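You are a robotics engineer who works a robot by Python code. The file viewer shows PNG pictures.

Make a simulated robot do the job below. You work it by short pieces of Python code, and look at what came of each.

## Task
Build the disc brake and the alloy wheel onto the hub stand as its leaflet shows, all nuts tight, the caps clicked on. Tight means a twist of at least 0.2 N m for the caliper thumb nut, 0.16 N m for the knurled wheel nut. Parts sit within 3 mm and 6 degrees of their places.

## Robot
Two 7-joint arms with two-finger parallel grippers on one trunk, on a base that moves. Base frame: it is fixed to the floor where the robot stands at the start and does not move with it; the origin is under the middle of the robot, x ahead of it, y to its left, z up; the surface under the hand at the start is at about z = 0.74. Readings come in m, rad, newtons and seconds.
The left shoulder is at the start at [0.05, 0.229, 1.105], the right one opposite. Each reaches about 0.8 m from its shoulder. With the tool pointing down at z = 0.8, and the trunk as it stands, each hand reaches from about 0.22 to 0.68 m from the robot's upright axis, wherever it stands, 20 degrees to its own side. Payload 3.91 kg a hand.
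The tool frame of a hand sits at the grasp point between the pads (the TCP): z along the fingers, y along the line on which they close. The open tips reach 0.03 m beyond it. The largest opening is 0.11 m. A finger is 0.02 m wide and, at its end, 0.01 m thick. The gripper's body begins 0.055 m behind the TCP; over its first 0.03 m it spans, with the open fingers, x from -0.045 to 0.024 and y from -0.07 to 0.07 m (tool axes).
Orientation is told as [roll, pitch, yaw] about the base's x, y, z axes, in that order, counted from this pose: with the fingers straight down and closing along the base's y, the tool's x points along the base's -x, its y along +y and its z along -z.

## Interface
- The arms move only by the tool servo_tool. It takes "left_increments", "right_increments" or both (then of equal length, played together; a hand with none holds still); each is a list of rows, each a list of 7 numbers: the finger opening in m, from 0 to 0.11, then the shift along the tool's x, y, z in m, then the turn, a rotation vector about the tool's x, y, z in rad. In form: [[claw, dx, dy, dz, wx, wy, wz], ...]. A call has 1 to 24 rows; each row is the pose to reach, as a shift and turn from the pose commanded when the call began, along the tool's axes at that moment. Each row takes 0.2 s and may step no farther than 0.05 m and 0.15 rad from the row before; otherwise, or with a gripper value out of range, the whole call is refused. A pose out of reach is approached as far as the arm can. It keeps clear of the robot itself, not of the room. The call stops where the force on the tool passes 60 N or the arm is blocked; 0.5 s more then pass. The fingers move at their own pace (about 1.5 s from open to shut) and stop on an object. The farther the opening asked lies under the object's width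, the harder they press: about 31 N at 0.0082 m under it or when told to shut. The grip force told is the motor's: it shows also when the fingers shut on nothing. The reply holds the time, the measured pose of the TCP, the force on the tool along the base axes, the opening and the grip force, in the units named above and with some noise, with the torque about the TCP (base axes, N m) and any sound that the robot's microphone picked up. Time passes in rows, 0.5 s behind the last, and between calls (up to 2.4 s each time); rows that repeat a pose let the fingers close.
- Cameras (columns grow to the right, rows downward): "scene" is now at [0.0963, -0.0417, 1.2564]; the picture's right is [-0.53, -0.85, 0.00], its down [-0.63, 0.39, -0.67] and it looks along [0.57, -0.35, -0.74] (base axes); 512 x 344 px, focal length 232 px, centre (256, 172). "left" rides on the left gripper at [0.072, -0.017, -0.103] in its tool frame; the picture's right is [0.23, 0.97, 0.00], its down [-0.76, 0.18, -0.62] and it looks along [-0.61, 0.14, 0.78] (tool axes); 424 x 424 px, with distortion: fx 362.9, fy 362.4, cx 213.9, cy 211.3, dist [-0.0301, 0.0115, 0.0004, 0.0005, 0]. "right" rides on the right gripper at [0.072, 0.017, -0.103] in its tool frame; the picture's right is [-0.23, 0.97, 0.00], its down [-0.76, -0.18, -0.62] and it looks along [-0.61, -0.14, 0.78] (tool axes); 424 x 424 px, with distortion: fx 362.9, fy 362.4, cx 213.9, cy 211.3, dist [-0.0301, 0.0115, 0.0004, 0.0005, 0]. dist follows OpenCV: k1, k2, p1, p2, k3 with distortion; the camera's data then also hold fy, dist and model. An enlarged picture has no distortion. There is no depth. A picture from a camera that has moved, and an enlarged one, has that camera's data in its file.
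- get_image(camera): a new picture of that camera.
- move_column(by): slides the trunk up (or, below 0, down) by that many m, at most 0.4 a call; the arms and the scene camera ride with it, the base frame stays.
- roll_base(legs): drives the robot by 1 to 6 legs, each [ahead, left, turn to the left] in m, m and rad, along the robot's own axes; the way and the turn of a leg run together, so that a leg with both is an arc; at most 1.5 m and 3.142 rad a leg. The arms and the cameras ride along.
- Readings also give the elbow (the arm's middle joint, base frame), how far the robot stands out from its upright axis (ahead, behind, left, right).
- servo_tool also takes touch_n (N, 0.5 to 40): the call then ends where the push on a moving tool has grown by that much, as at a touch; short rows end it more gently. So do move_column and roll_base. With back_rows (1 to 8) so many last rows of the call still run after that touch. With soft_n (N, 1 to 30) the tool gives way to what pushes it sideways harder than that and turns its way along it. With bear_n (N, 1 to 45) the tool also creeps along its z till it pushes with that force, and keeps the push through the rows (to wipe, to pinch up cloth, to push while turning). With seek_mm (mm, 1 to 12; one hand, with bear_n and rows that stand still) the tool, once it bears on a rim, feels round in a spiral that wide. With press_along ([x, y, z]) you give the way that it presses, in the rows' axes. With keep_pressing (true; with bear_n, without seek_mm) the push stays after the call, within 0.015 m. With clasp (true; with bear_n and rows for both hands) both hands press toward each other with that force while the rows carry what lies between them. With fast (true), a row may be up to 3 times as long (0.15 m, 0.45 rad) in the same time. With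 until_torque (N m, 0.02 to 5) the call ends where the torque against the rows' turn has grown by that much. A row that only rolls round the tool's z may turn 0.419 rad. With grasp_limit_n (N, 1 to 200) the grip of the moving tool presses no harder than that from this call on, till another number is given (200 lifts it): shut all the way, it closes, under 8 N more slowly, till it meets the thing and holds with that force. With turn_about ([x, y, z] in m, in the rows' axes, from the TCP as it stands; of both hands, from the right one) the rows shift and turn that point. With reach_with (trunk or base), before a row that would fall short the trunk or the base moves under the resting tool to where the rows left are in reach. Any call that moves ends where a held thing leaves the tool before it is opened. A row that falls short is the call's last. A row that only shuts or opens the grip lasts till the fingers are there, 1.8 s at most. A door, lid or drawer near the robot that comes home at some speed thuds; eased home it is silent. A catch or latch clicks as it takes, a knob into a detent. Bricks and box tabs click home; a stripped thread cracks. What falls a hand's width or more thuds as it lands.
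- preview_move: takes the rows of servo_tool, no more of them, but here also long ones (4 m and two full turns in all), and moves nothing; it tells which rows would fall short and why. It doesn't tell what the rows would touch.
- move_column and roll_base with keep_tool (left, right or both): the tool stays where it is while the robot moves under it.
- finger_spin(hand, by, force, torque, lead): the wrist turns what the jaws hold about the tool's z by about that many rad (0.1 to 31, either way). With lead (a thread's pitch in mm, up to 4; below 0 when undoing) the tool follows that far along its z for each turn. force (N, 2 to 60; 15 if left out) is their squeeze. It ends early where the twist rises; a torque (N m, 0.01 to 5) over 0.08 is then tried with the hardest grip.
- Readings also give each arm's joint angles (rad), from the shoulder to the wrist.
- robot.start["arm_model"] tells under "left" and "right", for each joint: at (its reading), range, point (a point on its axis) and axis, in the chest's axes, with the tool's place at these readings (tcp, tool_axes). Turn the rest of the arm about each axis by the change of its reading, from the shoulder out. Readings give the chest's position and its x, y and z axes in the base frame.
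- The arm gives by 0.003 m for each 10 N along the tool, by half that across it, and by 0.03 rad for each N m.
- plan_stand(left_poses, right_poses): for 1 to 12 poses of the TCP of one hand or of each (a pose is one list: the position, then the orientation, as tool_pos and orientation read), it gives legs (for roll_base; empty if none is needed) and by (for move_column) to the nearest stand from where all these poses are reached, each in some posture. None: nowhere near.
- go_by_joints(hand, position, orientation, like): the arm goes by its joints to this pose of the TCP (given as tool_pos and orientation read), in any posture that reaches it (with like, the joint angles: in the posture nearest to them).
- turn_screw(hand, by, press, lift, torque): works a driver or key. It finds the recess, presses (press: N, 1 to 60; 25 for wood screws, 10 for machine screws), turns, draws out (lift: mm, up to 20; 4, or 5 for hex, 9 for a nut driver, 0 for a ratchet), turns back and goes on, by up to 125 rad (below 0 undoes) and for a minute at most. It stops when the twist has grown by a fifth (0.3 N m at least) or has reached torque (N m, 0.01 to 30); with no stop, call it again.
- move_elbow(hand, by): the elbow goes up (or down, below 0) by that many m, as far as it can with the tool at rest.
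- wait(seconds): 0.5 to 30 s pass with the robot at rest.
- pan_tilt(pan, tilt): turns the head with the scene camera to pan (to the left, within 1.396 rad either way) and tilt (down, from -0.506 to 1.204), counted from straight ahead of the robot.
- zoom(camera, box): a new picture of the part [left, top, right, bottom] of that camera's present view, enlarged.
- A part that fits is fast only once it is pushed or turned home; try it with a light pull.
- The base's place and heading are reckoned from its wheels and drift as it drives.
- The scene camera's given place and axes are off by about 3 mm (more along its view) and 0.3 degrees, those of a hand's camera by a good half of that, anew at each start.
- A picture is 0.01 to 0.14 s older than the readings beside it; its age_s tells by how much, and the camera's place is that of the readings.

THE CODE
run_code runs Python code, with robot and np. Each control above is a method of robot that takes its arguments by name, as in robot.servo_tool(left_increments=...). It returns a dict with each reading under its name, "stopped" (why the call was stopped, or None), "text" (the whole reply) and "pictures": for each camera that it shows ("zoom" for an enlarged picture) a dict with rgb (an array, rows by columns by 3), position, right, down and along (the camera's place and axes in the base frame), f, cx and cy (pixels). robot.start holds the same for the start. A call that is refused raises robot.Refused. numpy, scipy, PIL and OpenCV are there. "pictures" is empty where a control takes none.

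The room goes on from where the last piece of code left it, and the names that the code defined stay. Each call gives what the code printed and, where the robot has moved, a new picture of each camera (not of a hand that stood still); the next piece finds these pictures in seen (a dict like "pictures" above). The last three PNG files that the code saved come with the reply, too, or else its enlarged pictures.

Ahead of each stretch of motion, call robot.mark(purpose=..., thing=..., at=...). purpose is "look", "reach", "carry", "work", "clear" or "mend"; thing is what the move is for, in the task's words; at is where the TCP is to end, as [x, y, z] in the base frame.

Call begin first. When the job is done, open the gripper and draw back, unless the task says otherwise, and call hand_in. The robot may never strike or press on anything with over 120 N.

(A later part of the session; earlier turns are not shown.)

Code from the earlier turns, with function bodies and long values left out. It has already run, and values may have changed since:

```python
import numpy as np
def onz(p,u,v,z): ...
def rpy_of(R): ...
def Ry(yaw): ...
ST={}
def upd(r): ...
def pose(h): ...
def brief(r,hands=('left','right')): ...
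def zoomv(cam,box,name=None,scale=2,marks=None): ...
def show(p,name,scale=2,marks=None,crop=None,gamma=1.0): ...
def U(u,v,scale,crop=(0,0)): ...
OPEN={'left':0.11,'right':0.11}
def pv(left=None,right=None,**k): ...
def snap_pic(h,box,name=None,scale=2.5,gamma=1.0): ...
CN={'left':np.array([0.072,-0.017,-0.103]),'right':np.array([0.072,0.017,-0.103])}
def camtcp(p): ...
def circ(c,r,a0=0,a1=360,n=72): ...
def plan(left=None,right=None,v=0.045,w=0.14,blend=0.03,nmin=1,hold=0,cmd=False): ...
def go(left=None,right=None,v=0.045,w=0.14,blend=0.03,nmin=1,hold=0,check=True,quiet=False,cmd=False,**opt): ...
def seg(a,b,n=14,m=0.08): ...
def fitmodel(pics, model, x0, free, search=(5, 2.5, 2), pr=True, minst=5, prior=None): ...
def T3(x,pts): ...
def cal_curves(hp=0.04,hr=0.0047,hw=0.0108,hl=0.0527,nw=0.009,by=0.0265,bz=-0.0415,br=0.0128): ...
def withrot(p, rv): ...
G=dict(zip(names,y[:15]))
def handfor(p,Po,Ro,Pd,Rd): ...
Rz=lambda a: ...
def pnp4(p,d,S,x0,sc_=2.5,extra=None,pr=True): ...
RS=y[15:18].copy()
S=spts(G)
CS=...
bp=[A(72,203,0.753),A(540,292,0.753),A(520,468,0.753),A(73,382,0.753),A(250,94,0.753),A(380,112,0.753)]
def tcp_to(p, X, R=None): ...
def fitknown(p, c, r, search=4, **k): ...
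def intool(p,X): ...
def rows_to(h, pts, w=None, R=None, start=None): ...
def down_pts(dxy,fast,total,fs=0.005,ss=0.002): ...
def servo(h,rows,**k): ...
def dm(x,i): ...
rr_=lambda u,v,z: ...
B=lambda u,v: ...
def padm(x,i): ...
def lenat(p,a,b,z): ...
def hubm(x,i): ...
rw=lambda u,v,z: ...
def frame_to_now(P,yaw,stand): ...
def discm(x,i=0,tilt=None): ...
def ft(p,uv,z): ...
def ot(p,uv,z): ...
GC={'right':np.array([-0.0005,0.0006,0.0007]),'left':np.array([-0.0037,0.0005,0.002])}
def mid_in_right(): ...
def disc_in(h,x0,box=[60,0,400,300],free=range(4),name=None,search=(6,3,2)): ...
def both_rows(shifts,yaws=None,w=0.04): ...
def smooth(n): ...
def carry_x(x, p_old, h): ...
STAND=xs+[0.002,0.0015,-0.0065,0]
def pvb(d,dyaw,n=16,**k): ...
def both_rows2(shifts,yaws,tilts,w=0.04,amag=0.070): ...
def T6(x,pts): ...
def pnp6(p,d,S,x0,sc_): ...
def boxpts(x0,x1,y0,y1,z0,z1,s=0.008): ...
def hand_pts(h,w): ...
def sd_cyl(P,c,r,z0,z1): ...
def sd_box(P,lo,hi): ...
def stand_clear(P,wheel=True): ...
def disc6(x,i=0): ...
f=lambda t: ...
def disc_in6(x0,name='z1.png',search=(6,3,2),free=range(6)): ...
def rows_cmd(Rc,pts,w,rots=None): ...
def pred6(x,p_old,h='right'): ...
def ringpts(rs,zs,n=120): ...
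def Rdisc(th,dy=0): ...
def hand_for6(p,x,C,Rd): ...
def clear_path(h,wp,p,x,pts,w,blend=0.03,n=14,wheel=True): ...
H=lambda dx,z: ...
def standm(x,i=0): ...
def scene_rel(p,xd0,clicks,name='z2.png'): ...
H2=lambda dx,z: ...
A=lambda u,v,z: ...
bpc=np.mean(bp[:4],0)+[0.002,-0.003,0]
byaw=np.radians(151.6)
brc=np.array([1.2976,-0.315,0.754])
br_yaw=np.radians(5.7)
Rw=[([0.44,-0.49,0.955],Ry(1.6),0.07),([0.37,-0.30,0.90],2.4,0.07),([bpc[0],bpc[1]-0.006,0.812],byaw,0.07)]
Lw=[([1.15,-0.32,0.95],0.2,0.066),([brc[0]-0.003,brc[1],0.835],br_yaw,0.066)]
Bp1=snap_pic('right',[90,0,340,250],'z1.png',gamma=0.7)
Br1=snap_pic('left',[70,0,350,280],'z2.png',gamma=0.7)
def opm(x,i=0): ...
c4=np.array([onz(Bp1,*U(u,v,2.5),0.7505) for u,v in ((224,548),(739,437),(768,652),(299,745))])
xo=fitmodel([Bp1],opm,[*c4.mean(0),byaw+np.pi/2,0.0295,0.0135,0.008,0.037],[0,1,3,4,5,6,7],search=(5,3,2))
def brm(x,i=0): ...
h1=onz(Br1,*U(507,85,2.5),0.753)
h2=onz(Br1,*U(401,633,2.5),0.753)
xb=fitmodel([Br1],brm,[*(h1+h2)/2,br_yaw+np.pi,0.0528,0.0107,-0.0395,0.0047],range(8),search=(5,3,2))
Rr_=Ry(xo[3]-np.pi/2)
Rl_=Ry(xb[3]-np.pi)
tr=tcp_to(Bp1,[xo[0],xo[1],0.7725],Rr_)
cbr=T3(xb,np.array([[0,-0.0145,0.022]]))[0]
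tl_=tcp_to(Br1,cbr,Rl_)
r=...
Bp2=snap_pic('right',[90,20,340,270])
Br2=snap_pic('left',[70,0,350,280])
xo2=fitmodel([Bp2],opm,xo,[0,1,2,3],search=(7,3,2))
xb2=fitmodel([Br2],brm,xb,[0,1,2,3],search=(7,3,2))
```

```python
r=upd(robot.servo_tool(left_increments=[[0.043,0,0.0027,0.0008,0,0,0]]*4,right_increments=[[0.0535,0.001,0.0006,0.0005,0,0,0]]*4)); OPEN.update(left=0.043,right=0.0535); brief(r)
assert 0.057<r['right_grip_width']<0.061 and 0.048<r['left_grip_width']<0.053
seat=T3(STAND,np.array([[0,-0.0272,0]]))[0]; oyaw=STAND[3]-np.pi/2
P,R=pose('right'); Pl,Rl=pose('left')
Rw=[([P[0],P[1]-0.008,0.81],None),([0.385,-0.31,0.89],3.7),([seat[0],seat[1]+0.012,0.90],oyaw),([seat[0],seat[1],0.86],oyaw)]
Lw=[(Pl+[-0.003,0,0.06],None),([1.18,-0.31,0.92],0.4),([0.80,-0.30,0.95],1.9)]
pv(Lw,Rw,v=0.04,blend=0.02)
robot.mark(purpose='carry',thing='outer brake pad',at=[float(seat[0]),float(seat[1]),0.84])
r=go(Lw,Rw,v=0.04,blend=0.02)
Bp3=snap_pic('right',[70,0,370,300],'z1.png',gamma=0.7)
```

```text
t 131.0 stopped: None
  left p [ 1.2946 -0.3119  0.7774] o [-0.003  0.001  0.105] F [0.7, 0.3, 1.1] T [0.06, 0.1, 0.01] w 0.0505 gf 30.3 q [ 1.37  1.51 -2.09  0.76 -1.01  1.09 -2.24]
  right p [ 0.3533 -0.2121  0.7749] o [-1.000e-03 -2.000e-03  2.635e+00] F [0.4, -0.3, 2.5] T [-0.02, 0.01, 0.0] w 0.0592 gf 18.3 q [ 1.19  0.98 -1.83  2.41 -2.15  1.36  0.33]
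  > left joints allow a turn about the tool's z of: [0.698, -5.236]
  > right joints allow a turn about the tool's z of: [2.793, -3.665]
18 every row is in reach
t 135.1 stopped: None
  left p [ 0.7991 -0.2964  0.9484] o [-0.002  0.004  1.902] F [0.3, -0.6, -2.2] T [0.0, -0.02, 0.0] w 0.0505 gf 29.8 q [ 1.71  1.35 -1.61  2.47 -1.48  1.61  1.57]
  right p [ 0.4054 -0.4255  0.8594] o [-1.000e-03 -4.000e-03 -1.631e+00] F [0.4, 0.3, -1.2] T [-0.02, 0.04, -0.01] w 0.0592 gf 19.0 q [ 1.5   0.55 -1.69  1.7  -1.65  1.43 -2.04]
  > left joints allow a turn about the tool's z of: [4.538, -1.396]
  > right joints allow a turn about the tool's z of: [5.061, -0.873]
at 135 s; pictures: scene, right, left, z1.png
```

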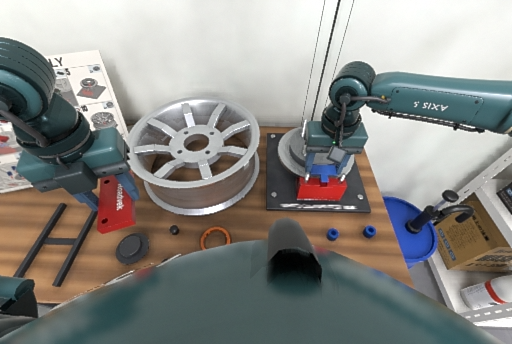

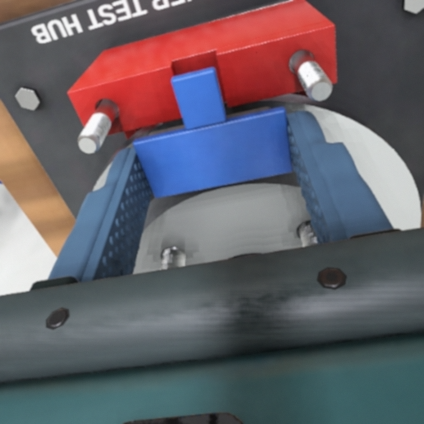

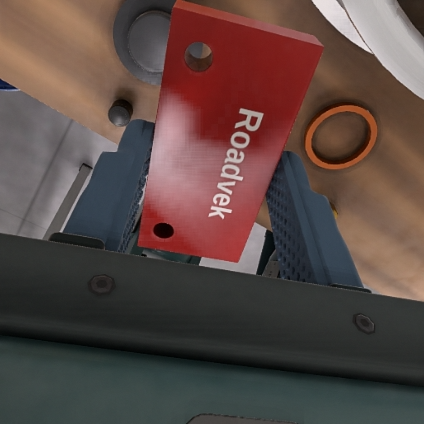

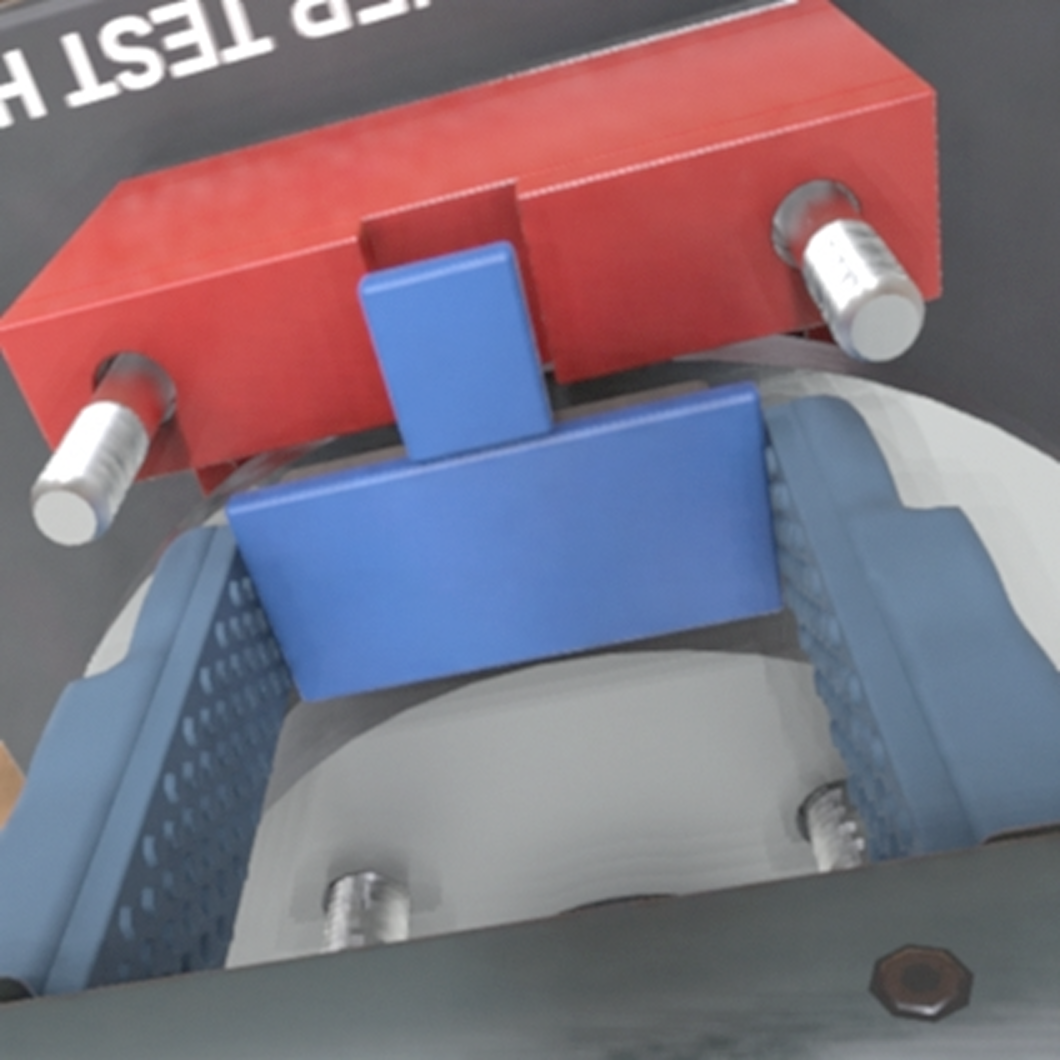

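```python
xk=pnp4(Bp3,{'t+':(935,91),'tb+':(941,297),'n+':(519,196),'n-':(358,237),'b-':(122,181),'t-':(-3,330)},CS,[0.4065,-0.4,0.819,-0.056])
xp_=pnp4(Bp3,{'pin+':(886,328),'pin-':(65,517)},S,STAND)
x0=np.r_[camtcp(Bp3)+Bp3['R']@(GC['right']+[0.0014,0,0.0221]),rpy_of(Bp3['R'])[2]+np.pi/2,xo[4:7],0.033]
xo3=fitmodel([Bp3],opm,x0,[0,1,2,3],search=(5,3,2))
show(Bp3,'z1.png',2.5,marks=[a for a,_,_ in opm(xo3)]+[T3(xk,a) for a,_,_ in cal_curves()[3:]],gamma=0.7)
tp=T3(xk,np.array([[0,-0.0268,0]]))[0]; print('target',tp.round(4),xk[3],'pad',xo3[:4].round(4),(intool(Bp3,xo3[:3])-GC['right']).round(4))
```

```text
[ 0.4081 -0.4019  0.8181 -0.0543] rms 0.74
[ 0.4081 -0.4016  0.7584 -0.0525] rms 0.00
fit n 61 mad px 0.23 [ 0.4067 -0.4252  0.8346 -0.0612  0.0297  0.0136  0.0081  0.033 ]
target [ 0.4067 -0.4287  0.8181] -0.05430057680424005 pad [ 0.4067 -0.4252  0.8346 -0.0612] [0.001  0.0003 0.0232]
at 135 s; pictures: z1.png
```

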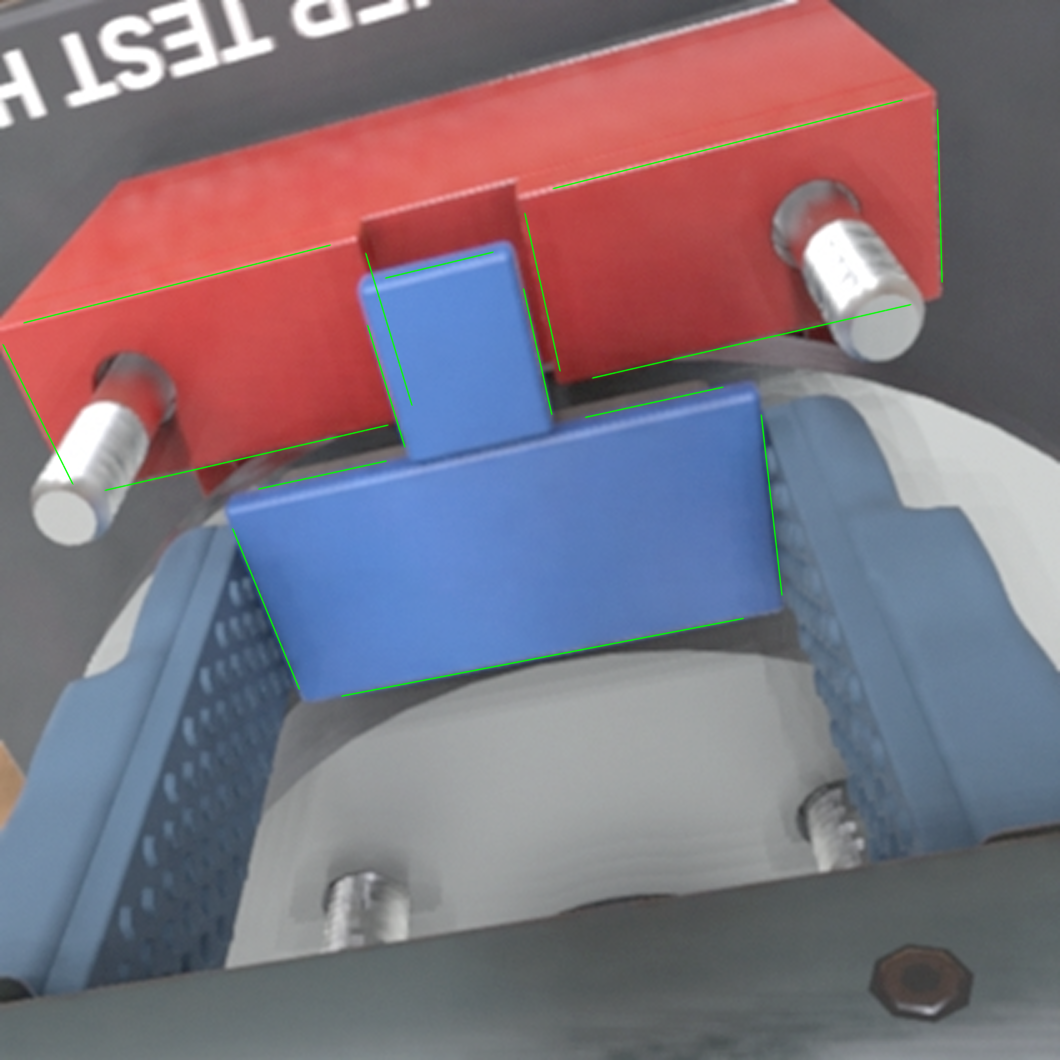

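```python
P,R=pose('right'); Rt=Rz(0.006)@R
r=servo('right',rows_to('right',down_pts([-0.0002,-0.0032],0.004,0.022,fs=0.002),R=Rt),touch_n=4)
Bp4=snap_pic('right',[70,0,370,300]); print(camtcp(Bp3)-camtcp(Bp4))
x0=xo3.copy(); x0[:3]+=camtcp(Bp4)-camtcp(Bp3)
xo4=fitmodel([Bp4],opm,x0,[0,1,2,3],search=(5,3,2))
show(Bp4,'z1.png',2.5,gamma=0.7)
```

```text
t 137.8 stopped: stopped in row 11 (right hand): the force on the tool changed by as much as was asked; the commanded pose now lies on the row's line, as far along as the tool got
  right p [ 0.406  -0.4304  0.8424] o [ 0.    -0.003 -1.623] F [-1.2, -0.3, 0.6] T [0.01, 0.0, 0.04] w 0.0592 gf 19.2 q [ 1.48  0.54 -1.7   1.67 -1.68  1.4  -2.06]
  > right joints allow a turn about the tool's z of: [5.061, -0.873]
  > stopped in row 11 (right hand): the force on the tool changed by as much as was asked; the commanded pose now lies on the row's line, as far along as the tool got
[-0.0004789   0.00347198  0.01768941]
fit n 56 mad px 0.24 [ 0.4074 -0.4279  0.8184 -0.0457  0.0297  0.0136  0.0081  0.033 ]
at 138 s; pictures: scene, right, z1.png
```

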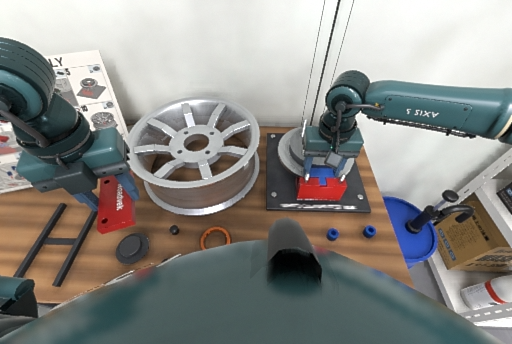

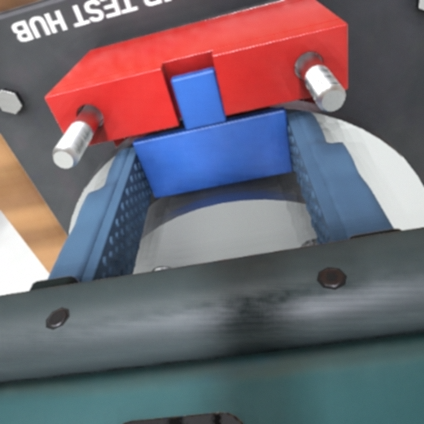

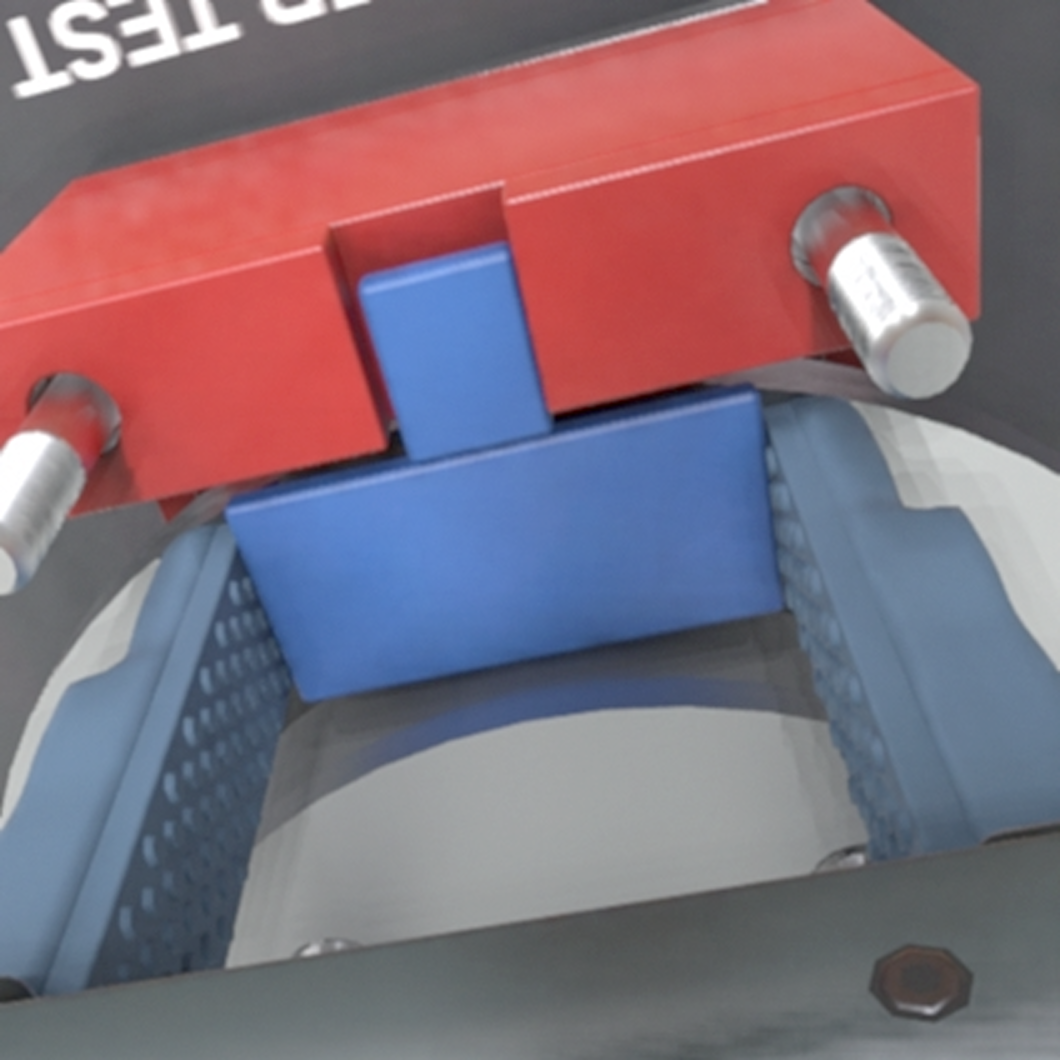

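```python
print(OPEN, CN, xb2)
p=snap_pic('right',[0,0,424,424],'a.png',scale=2)
z=zoomv('scene',[0,0,512,344],'b.png',2)
```

```text
{'left': 0.043, 'right': 0.0535} {'left': array([ 0.072, -0.017, -0.103]), 'right': array([ 0.072,  0.017, -0.103])} [ 1.30076771 -0.32617306  0.75320859  3.24681667  0.05304208  0.01110423
 -0.03996196  0.00475872]
at 138 s; pictures: a.png, b.png
```

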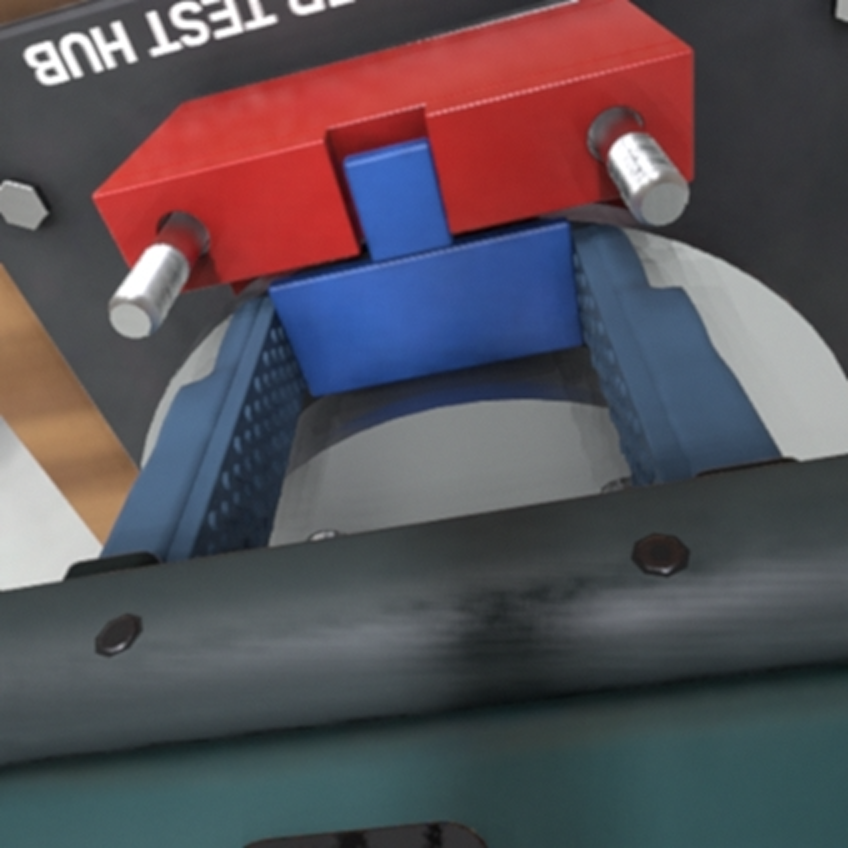

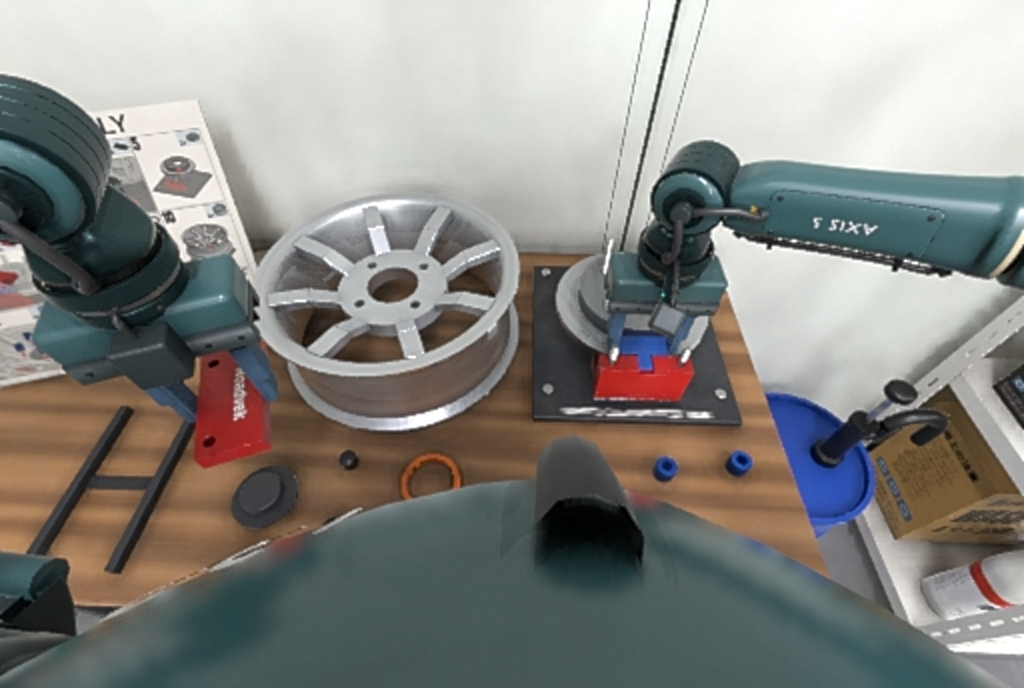

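```python
PR,RR=pose('right'); PL,RL=pose('left')
print(PR,PL,ST['left_joint angles'],ST['right_joint angles'])
yb=STAND[3]+np.pi
pv(left=[([0.62,-0.40,0.945],2.6,None),([0.43,-0.44,0.93],yb,None)],right=[([0.33,-0.38,0.94],None,None),([0.21,-0.34,0.93],-1.623,0.045)])
for P,y in [([1.26,-0.386,0.772],yy) for yy in (0,-0.8,-1.57,1.57,2.4,3.1,-2.4)]:
    try:
        kw=plan(left=[(P,y,None)],v=0.15,w=0.45); print(y,robot.preview_move(**kw)['text'][:400])
    except Exception as e: print(e)
```

```text
[ 0.406  -0.4304  0.8424] [ 0.7992 -0.2963  0.9484] [1.712, 1.351, -1.607, 2.47, -1.475, 1.611, 1.567] [1.475, 0.536, -1.698, 1.67, -1.676, 1.401, -2.061]
11 every row is in reach
0 every row is in reach
-0.8 every row is in reach
-1.57 every row is in reach
1.57 every row is in reach
2.4 every row is in reach
3.1 every row is in reach
-2.4 every row is in reach
at 138 s; pictures: scene
```

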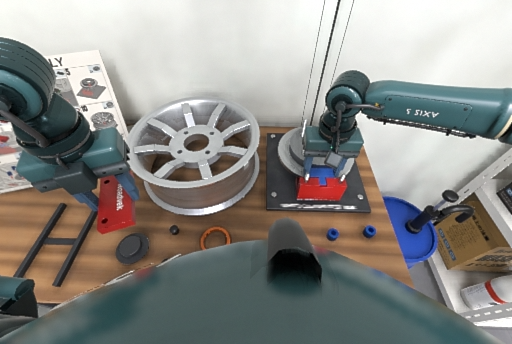

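```python
robot.mark(purpose="clear",thing="outer pad",at=[0.406,-0.428,0.915])
pts=[[0,0,0]]*3+[[0,0.0,0.006],[0,0.0005,0.022],[0,0.001,0.045],[0,0.002,0.064],[0,0.002,0.072]]
r=servo('right',rows_to('right',pts,w=0.068))
p=snap_pic('right',[0,0,424,424],'a.png',scale=2)
```

```text
t 140.0 stopped: None
  right p [ 0.4057 -0.429   0.9151] o [ 0.    -0.003 -1.622] F [0.2, 0.0, 1.1] T [0.01, -0.01, 0.01] w 0.0684 gf 0.1 q [ 1.59  0.56 -1.62  1.71 -1.57  1.53 -2.06]
  > right joints allow a turn about the tool's z of: [5.061, -0.873]
at 140 s; pictures: scene, right, a.png
```

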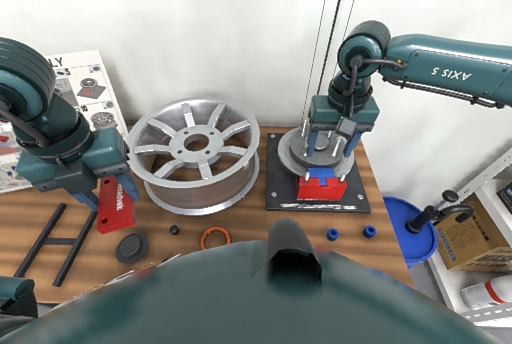

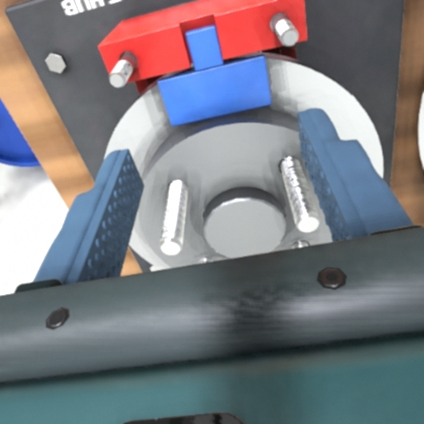

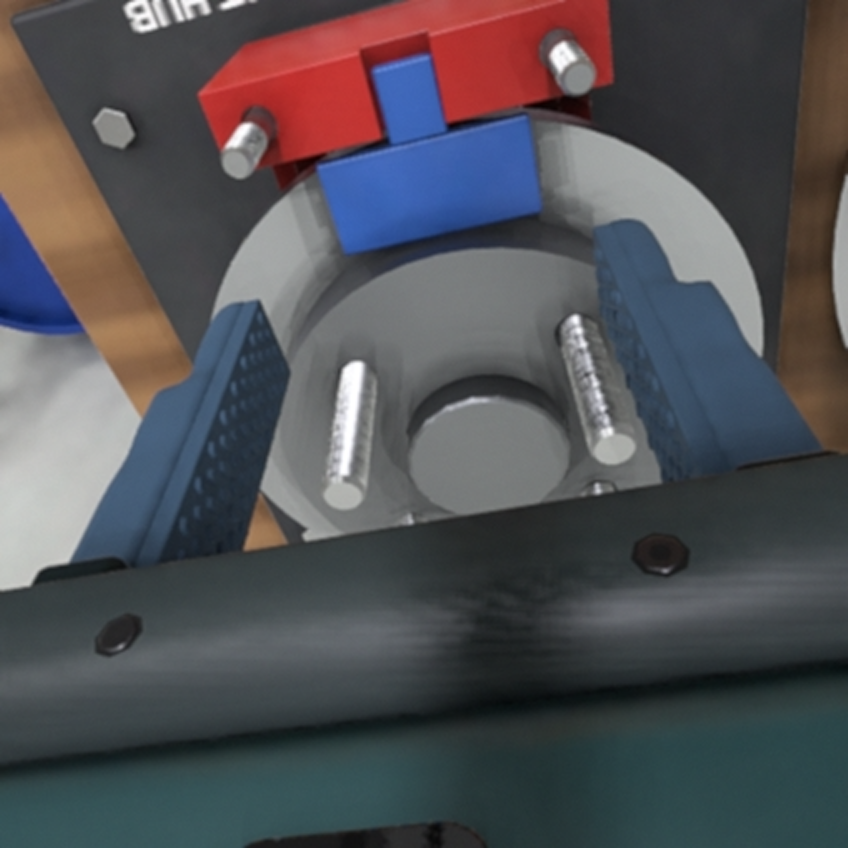

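```python
pR_stand=snap_pic('right',[0,0,424,424])
robot.mark(purpose="carry",thing="caliper bridge",at=[0.415,-0.438,0.925])
r=go(left=[([0.62,-0.39,0.95],2.5,None),([0.415,-0.438,0.925],yb,None)],right=[([0.33,-0.38,0.935],None,0.05),([0.21,-0.34,0.93],-1.4,0.05)],hold=1)
p=snap_pic('left',[0,0,424,424],'a.png',scale=2.5)
z=zoomv('scene',[280,130,380,230],'b.png',2)
```

```text
t 142.8 stopped: None
  left p [ 0.4125 -0.4393  0.9279] o [1.000e-03 1.000e-03 3.083e+00] F [0.2, -0.7, -2.8] T [-0.03, 0.02, 0.01] w 0.0505 gf 30.6 q [ 1.62 -0.11 -1.64  1.13 -1.5   1.53  2.87]
  right p [ 0.211  -0.34    0.9287] o [ 0.005  0.    -1.398] F [-0.1, -0.4, -0.6] T [0.01, -0.03, 0.0] w 0.0504 gf 0.1 q [ 1.59  1.22 -1.58  2.01 -1.56  1.57 -2.64]
  > left joints allow a turn about the tool's z of: [5.76, -0.175]
  > right joints allow a turn about the tool's z of: [5.585, -0.349]
at 143 s; pictures: scene, right, left, a.png, b.png
```

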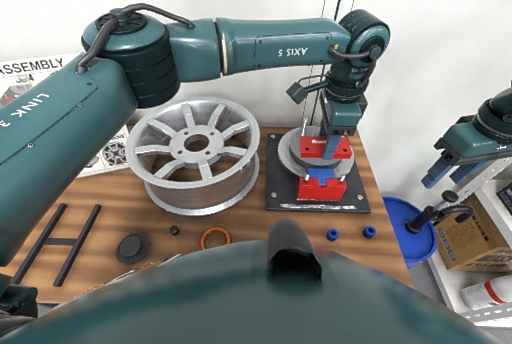

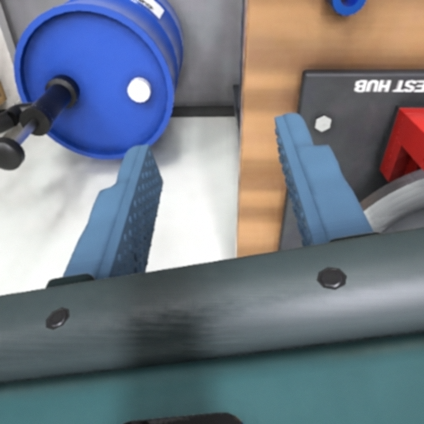

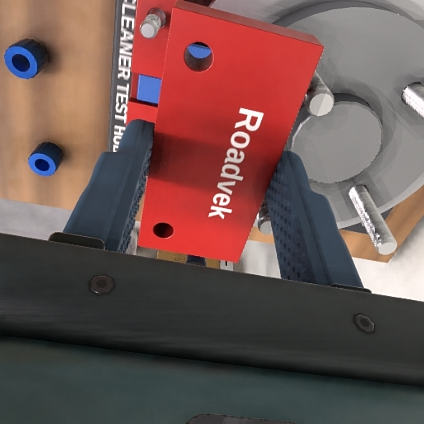

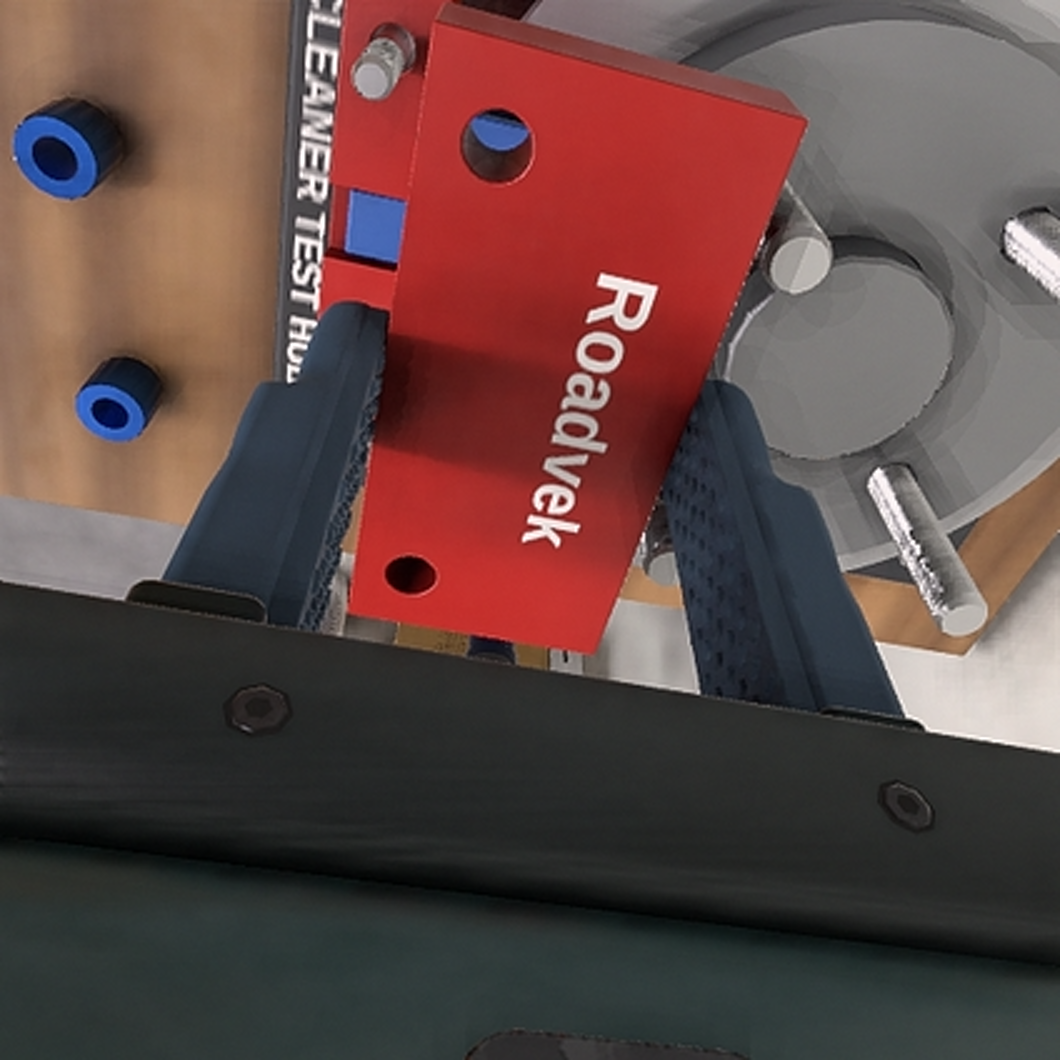

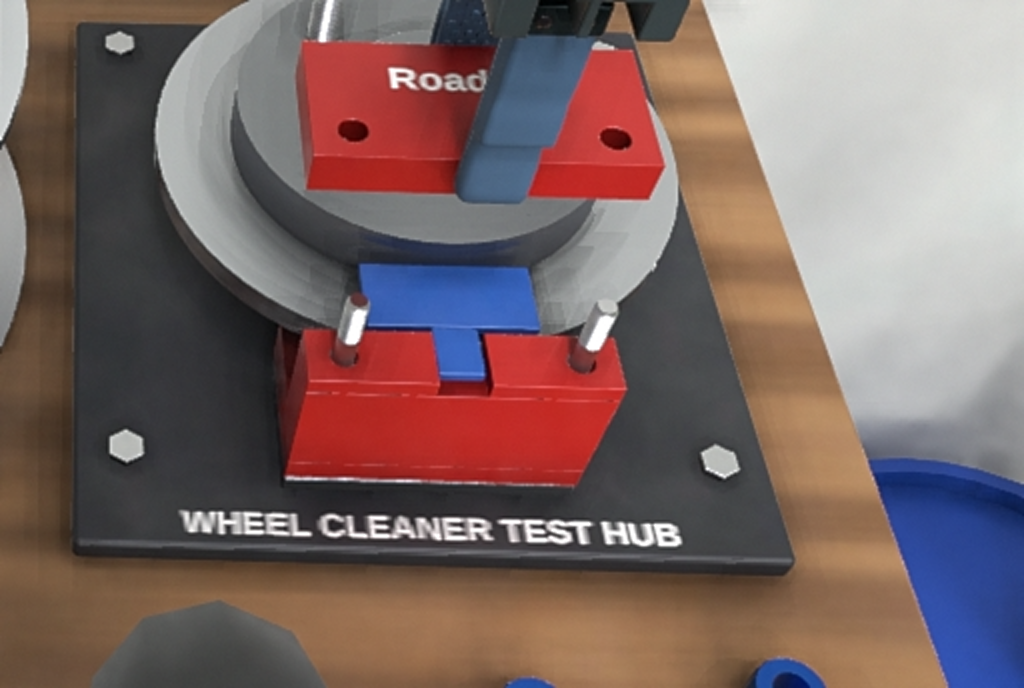

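```python
print({k:np.round(v,4) for k,v in S.items()},G)
pl=p; zs=z
xs=pnp4(pl,{'pin+':(372,79),'st++':(799,264),'st--':(964,619)},S,STAND)
def stm(x,i=0):
    C=[circ(S['pin+'],0.004,n=24),circ(S['st++'],0.006,n=24),circ(S['st--'],0.006,n=24),circ([0,-G['D'],0.081],0.0271,n=60)]
    return [(T3(x,c_),True,0) for c_ in C]
xs=fitmodel([pl],stm,xs,[0,1,2,3],search=(3,2,1.5))
c0=camtcp(pl)+pl['R']@(GC['left']+[0,-0.0145,0.022])
xb=np.r_[c0,pose('left') and ST['left_orientation'][2]+np.pi,xb2[4:8]]
xb=fitmodel([pl],brm,xb,[0,1,2,3],search=(8,4,2,1.5))
show(pl,'a.png',2.5,marks=[m[0] for m in stm(xs)+brm(xb)])
print('stand',xs,'bridge',xb[:4],intool(pl,xb[:3]))
```

```text
{'pin+': array([0.04  , 0.    , 0.0906]), 'pin-': array([-0.04  ,  0.    ,  0.0906]), 'st++': array([ 0.0352, -0.0785,  0.1243]), 'st-+': array([-0.0352, -0.0785,  0.1243]), 'st+-': array([ 0.0352, -0.1489,  0.1243]), 'st--': array([-0.0352, -0.1489,  0.1243]), 'p+f': array([0.0524, 0.011 , 0.    ]), 'p-f': array([-0.0524,  0.011 ,  0.    ]), 'p+b': array([ 0.0524, -0.0431,  0.    ]), 'p-b': array([-0.0524, -0.0431,  0.    ]), 'b+f': array([ 0.1098, -0.0038, -0.0044]), 'b-f': array([-0.1098, -0.0038, -0.0044]), 'b+b': array([ 0.1098, -0.224 , -0.0044]), 'b-b': array([-0.1098, -0.224 , -0.0044]), 'c+f': array([ 0.1288,  0.0335, -0.0096]), 'c-f': array([-0.1288,  0.0335, -0.0096]), 'c+b': array([ 0.1288, -0.2432, -0.0096]), 'c-b': array([-0.1288, -0.2432, -0.0096])} {'Hp': np.float64(0.09060899818838876), 'a': np.float64(0.05244972083117708), 'yf': np.float64(0.010979207158637802), 'yb': np.float64(-0.043127008242250485), 'D': np.float64(0.11368005873944542), 's': np.float64(0.03519234294092918), 'Hs': np.float64(0.12427886866798829), 'Hb': np.float64(-0.009567157093417527), 'bx': np.float64(0.10975268398602744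), 'by1': np.float64(-0.003775988163783951), 'by2': np.float64(-0.22398390915462177), 'bz': np.float64(-0.004362019203995868), 'px': np.float64(0.1288024896145321), 'py1': np.float64(0.03352696289774266), 'py2': np.float64(-0.24321507579097715)}
[ 0.4043 -0.4014  0.7599 -0.0522] rms 0.21
fit n 88 mad px 0.40 [ 0.4031 -0.4033  0.7565 -0.0566]
fit n 135 mad px 0.24 [ 4.1130e-01 -4.2520e-01  9.0410e-01  6.2187e+00  5.3000e-02  1.1100e-02
 -4.0000e-02  4.8000e-03]
stand [ 0.40306862 -0.40325987  0.75652903 -0.05659882] bridge [ 0.41130827 -0.42515485  0.90411979  6.2186664 ] [-0.00329809 -0.01456613  0.02430747]
at 143 s; pictures: a.png
```

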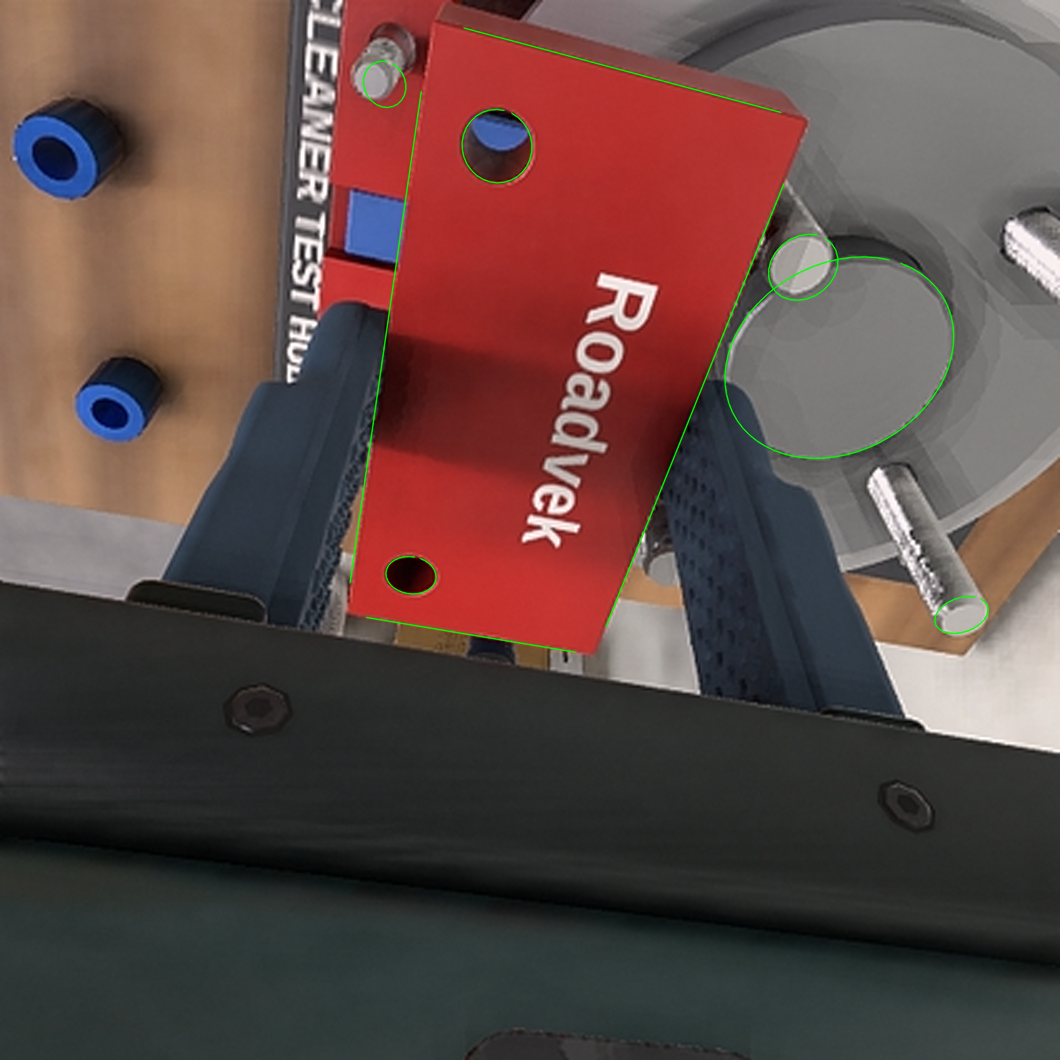

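```python
def stm(x,i=0):
    C=[circ(S['pin+'],0.0032,n=24),circ(S['st++'],0.0052,n=24),circ(S['st--'],0.0052,n=24),circ([0,-G['D'],x[4]],x[5],n=60)]
    return [(T3(x,c_),True,0) for c_ in C]
xs0=pnp4(pl,{'pin+':(372,79),'st++':(799,264),'st--':(964,619)},S,STAND)
xs=fitmodel([pl],stm,np.r_[xs0,0.08,0.0265],[0,1,2,3,4,5],search=(1.5,1.2,1.0))
show(pl,'a.png',2.5,marks=[m[0] for m in stm(xs)+brm(xb)])
zr=withrot(zs,RS)
xsS=pnp4(zr,{'pin+':(358,300),'pin-':(607,307),'b+f':(126,444),'b-f':(720,460),'b+b':(120,41)},S,STAND,sc_=2)
HB={'h+':np.array([0.04,0,0]),'h-':np.array([-0.04,0,0]),'c1':np.array([0.053,0.0111,0]),'c2':np.array([-0.053,0.0111,0]),'c3':np.array([0.053,-0.04,0]),'c4':np.array([-0.053,-0.04,0])}
xbS=pnp4(zr,{'h+':(353,130),'h-':(615,138),'c1':(314,155),'c2':(663,166),'c3':(303,41),'c4':(637,50)},HB,xb[:4],sc_=2)
xbS=fitmodel([zr],brm,np.r_[xbS,xb2[4:8]],[0,1,2,3],search=(2,1.5))
print('left cam delta',xs[:4]-xb[:4]+[0,0,0,2*np.pi],xs0-xb[:4]+[0,0,0,2*np.pi]); print('scene delta',xsS-xbS[:4]+[0,0,0,2*np.pi])
show(zr,'b.png',2,marks=[m[0] for m in brm(xbS)]+[T3(xsS,S[k][None]) for k in S])
```

```text
[ 0.4043 -0.4014  0.7599 -0.0522] rms 0.21
fit n 117 mad px 0.30 [ 0.4042 -0.4014  0.7603 -0.0513  0.0808  0.0265]
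[ 0.4048 -0.4022  0.7653 -0.0564] rms 0.34
[ 0.4106 -0.4279  0.9074  6.2083] rms 0.74
fit n 123 mad px 0.25 [ 4.1090e-01 -4.2730e-01  9.0780e-01  6.2151e+00  5.3000e-02  1.1100e-02
 -4.0000e-02  4.8000e-03]
left cam delta [-0.00709841  0.02374203 -0.14381968  0.01325378] [-0.00696696  0.02370528 -0.14418953  0.01236362]
scene delta [-0.00613531  0.02512669 -0.14246161  0.01165839]
Traceback (most recent call last):
  File "code100", line 14, in <module>
    show(zr,'b.png',2,marks=[m[0] for m in brm(xbS)]+[T3(xsS,S[k][None]) for k in S])
                                                             ~~~~^^^^^^
TypeError: list indices must be integers or slices, not NoneType
at 143 s; pictures: a.png
```

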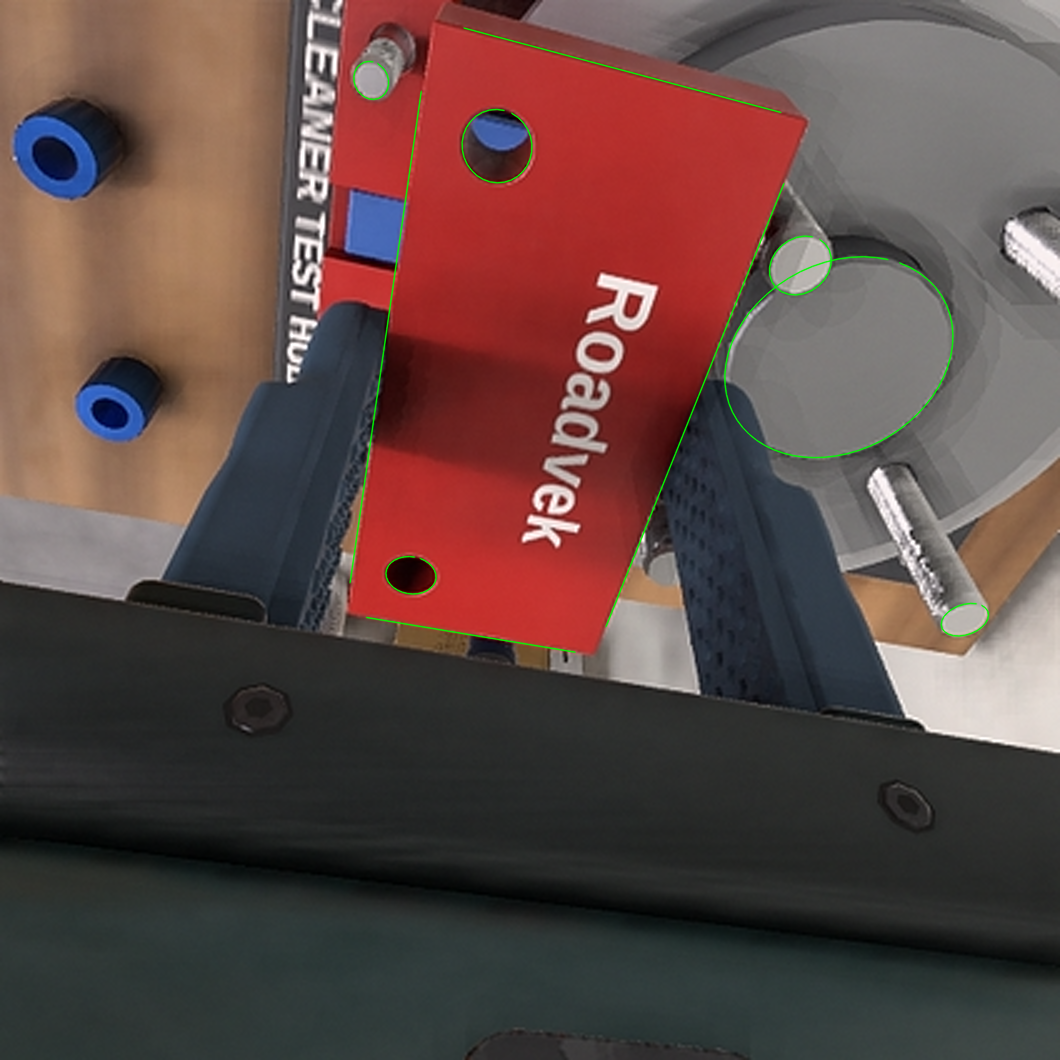

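```python
Pd=xb[:3]+[-0.0066,0.0238,-0.0355]
Pt,Rt=handfor(pl,xb[:3],Rz(xb[3]),Pd,Rz(xb[3]+0.012))
robot.mark(purpose="carry",thing="caliper bridge",at=[float(a) for a in Pt-[0,0,0.033]])
r=go(left=[(Pt+[0,0,0.022],Rt,None),(Pt,Rt,None)],v=0.02,blend=0.012,hold=1)
pl2=snap_pic('left',[0,0,424,424],'a.png',scale=2.5)
zs2=zoomv('scene',[280,130,380,230],'b.png',2)
```

```text
t 144.0 stopped: None
  left p [ 0.4085 -0.4135  0.8912] o [-7.0e-03  2.0e-03  3.1e+00] F [0.7, 0.5, -2.6] T [0.03, -0.01, -0.02] w 0.0505 gf 30.2 q [ 1.56 -0.11 -1.68  1.21 -1.53  1.47  2.96]
  > left joints allow a turn about the tool's z of: [5.934, 0.0]
at 144 s; pictures: scene, left, a.png, b.png
```

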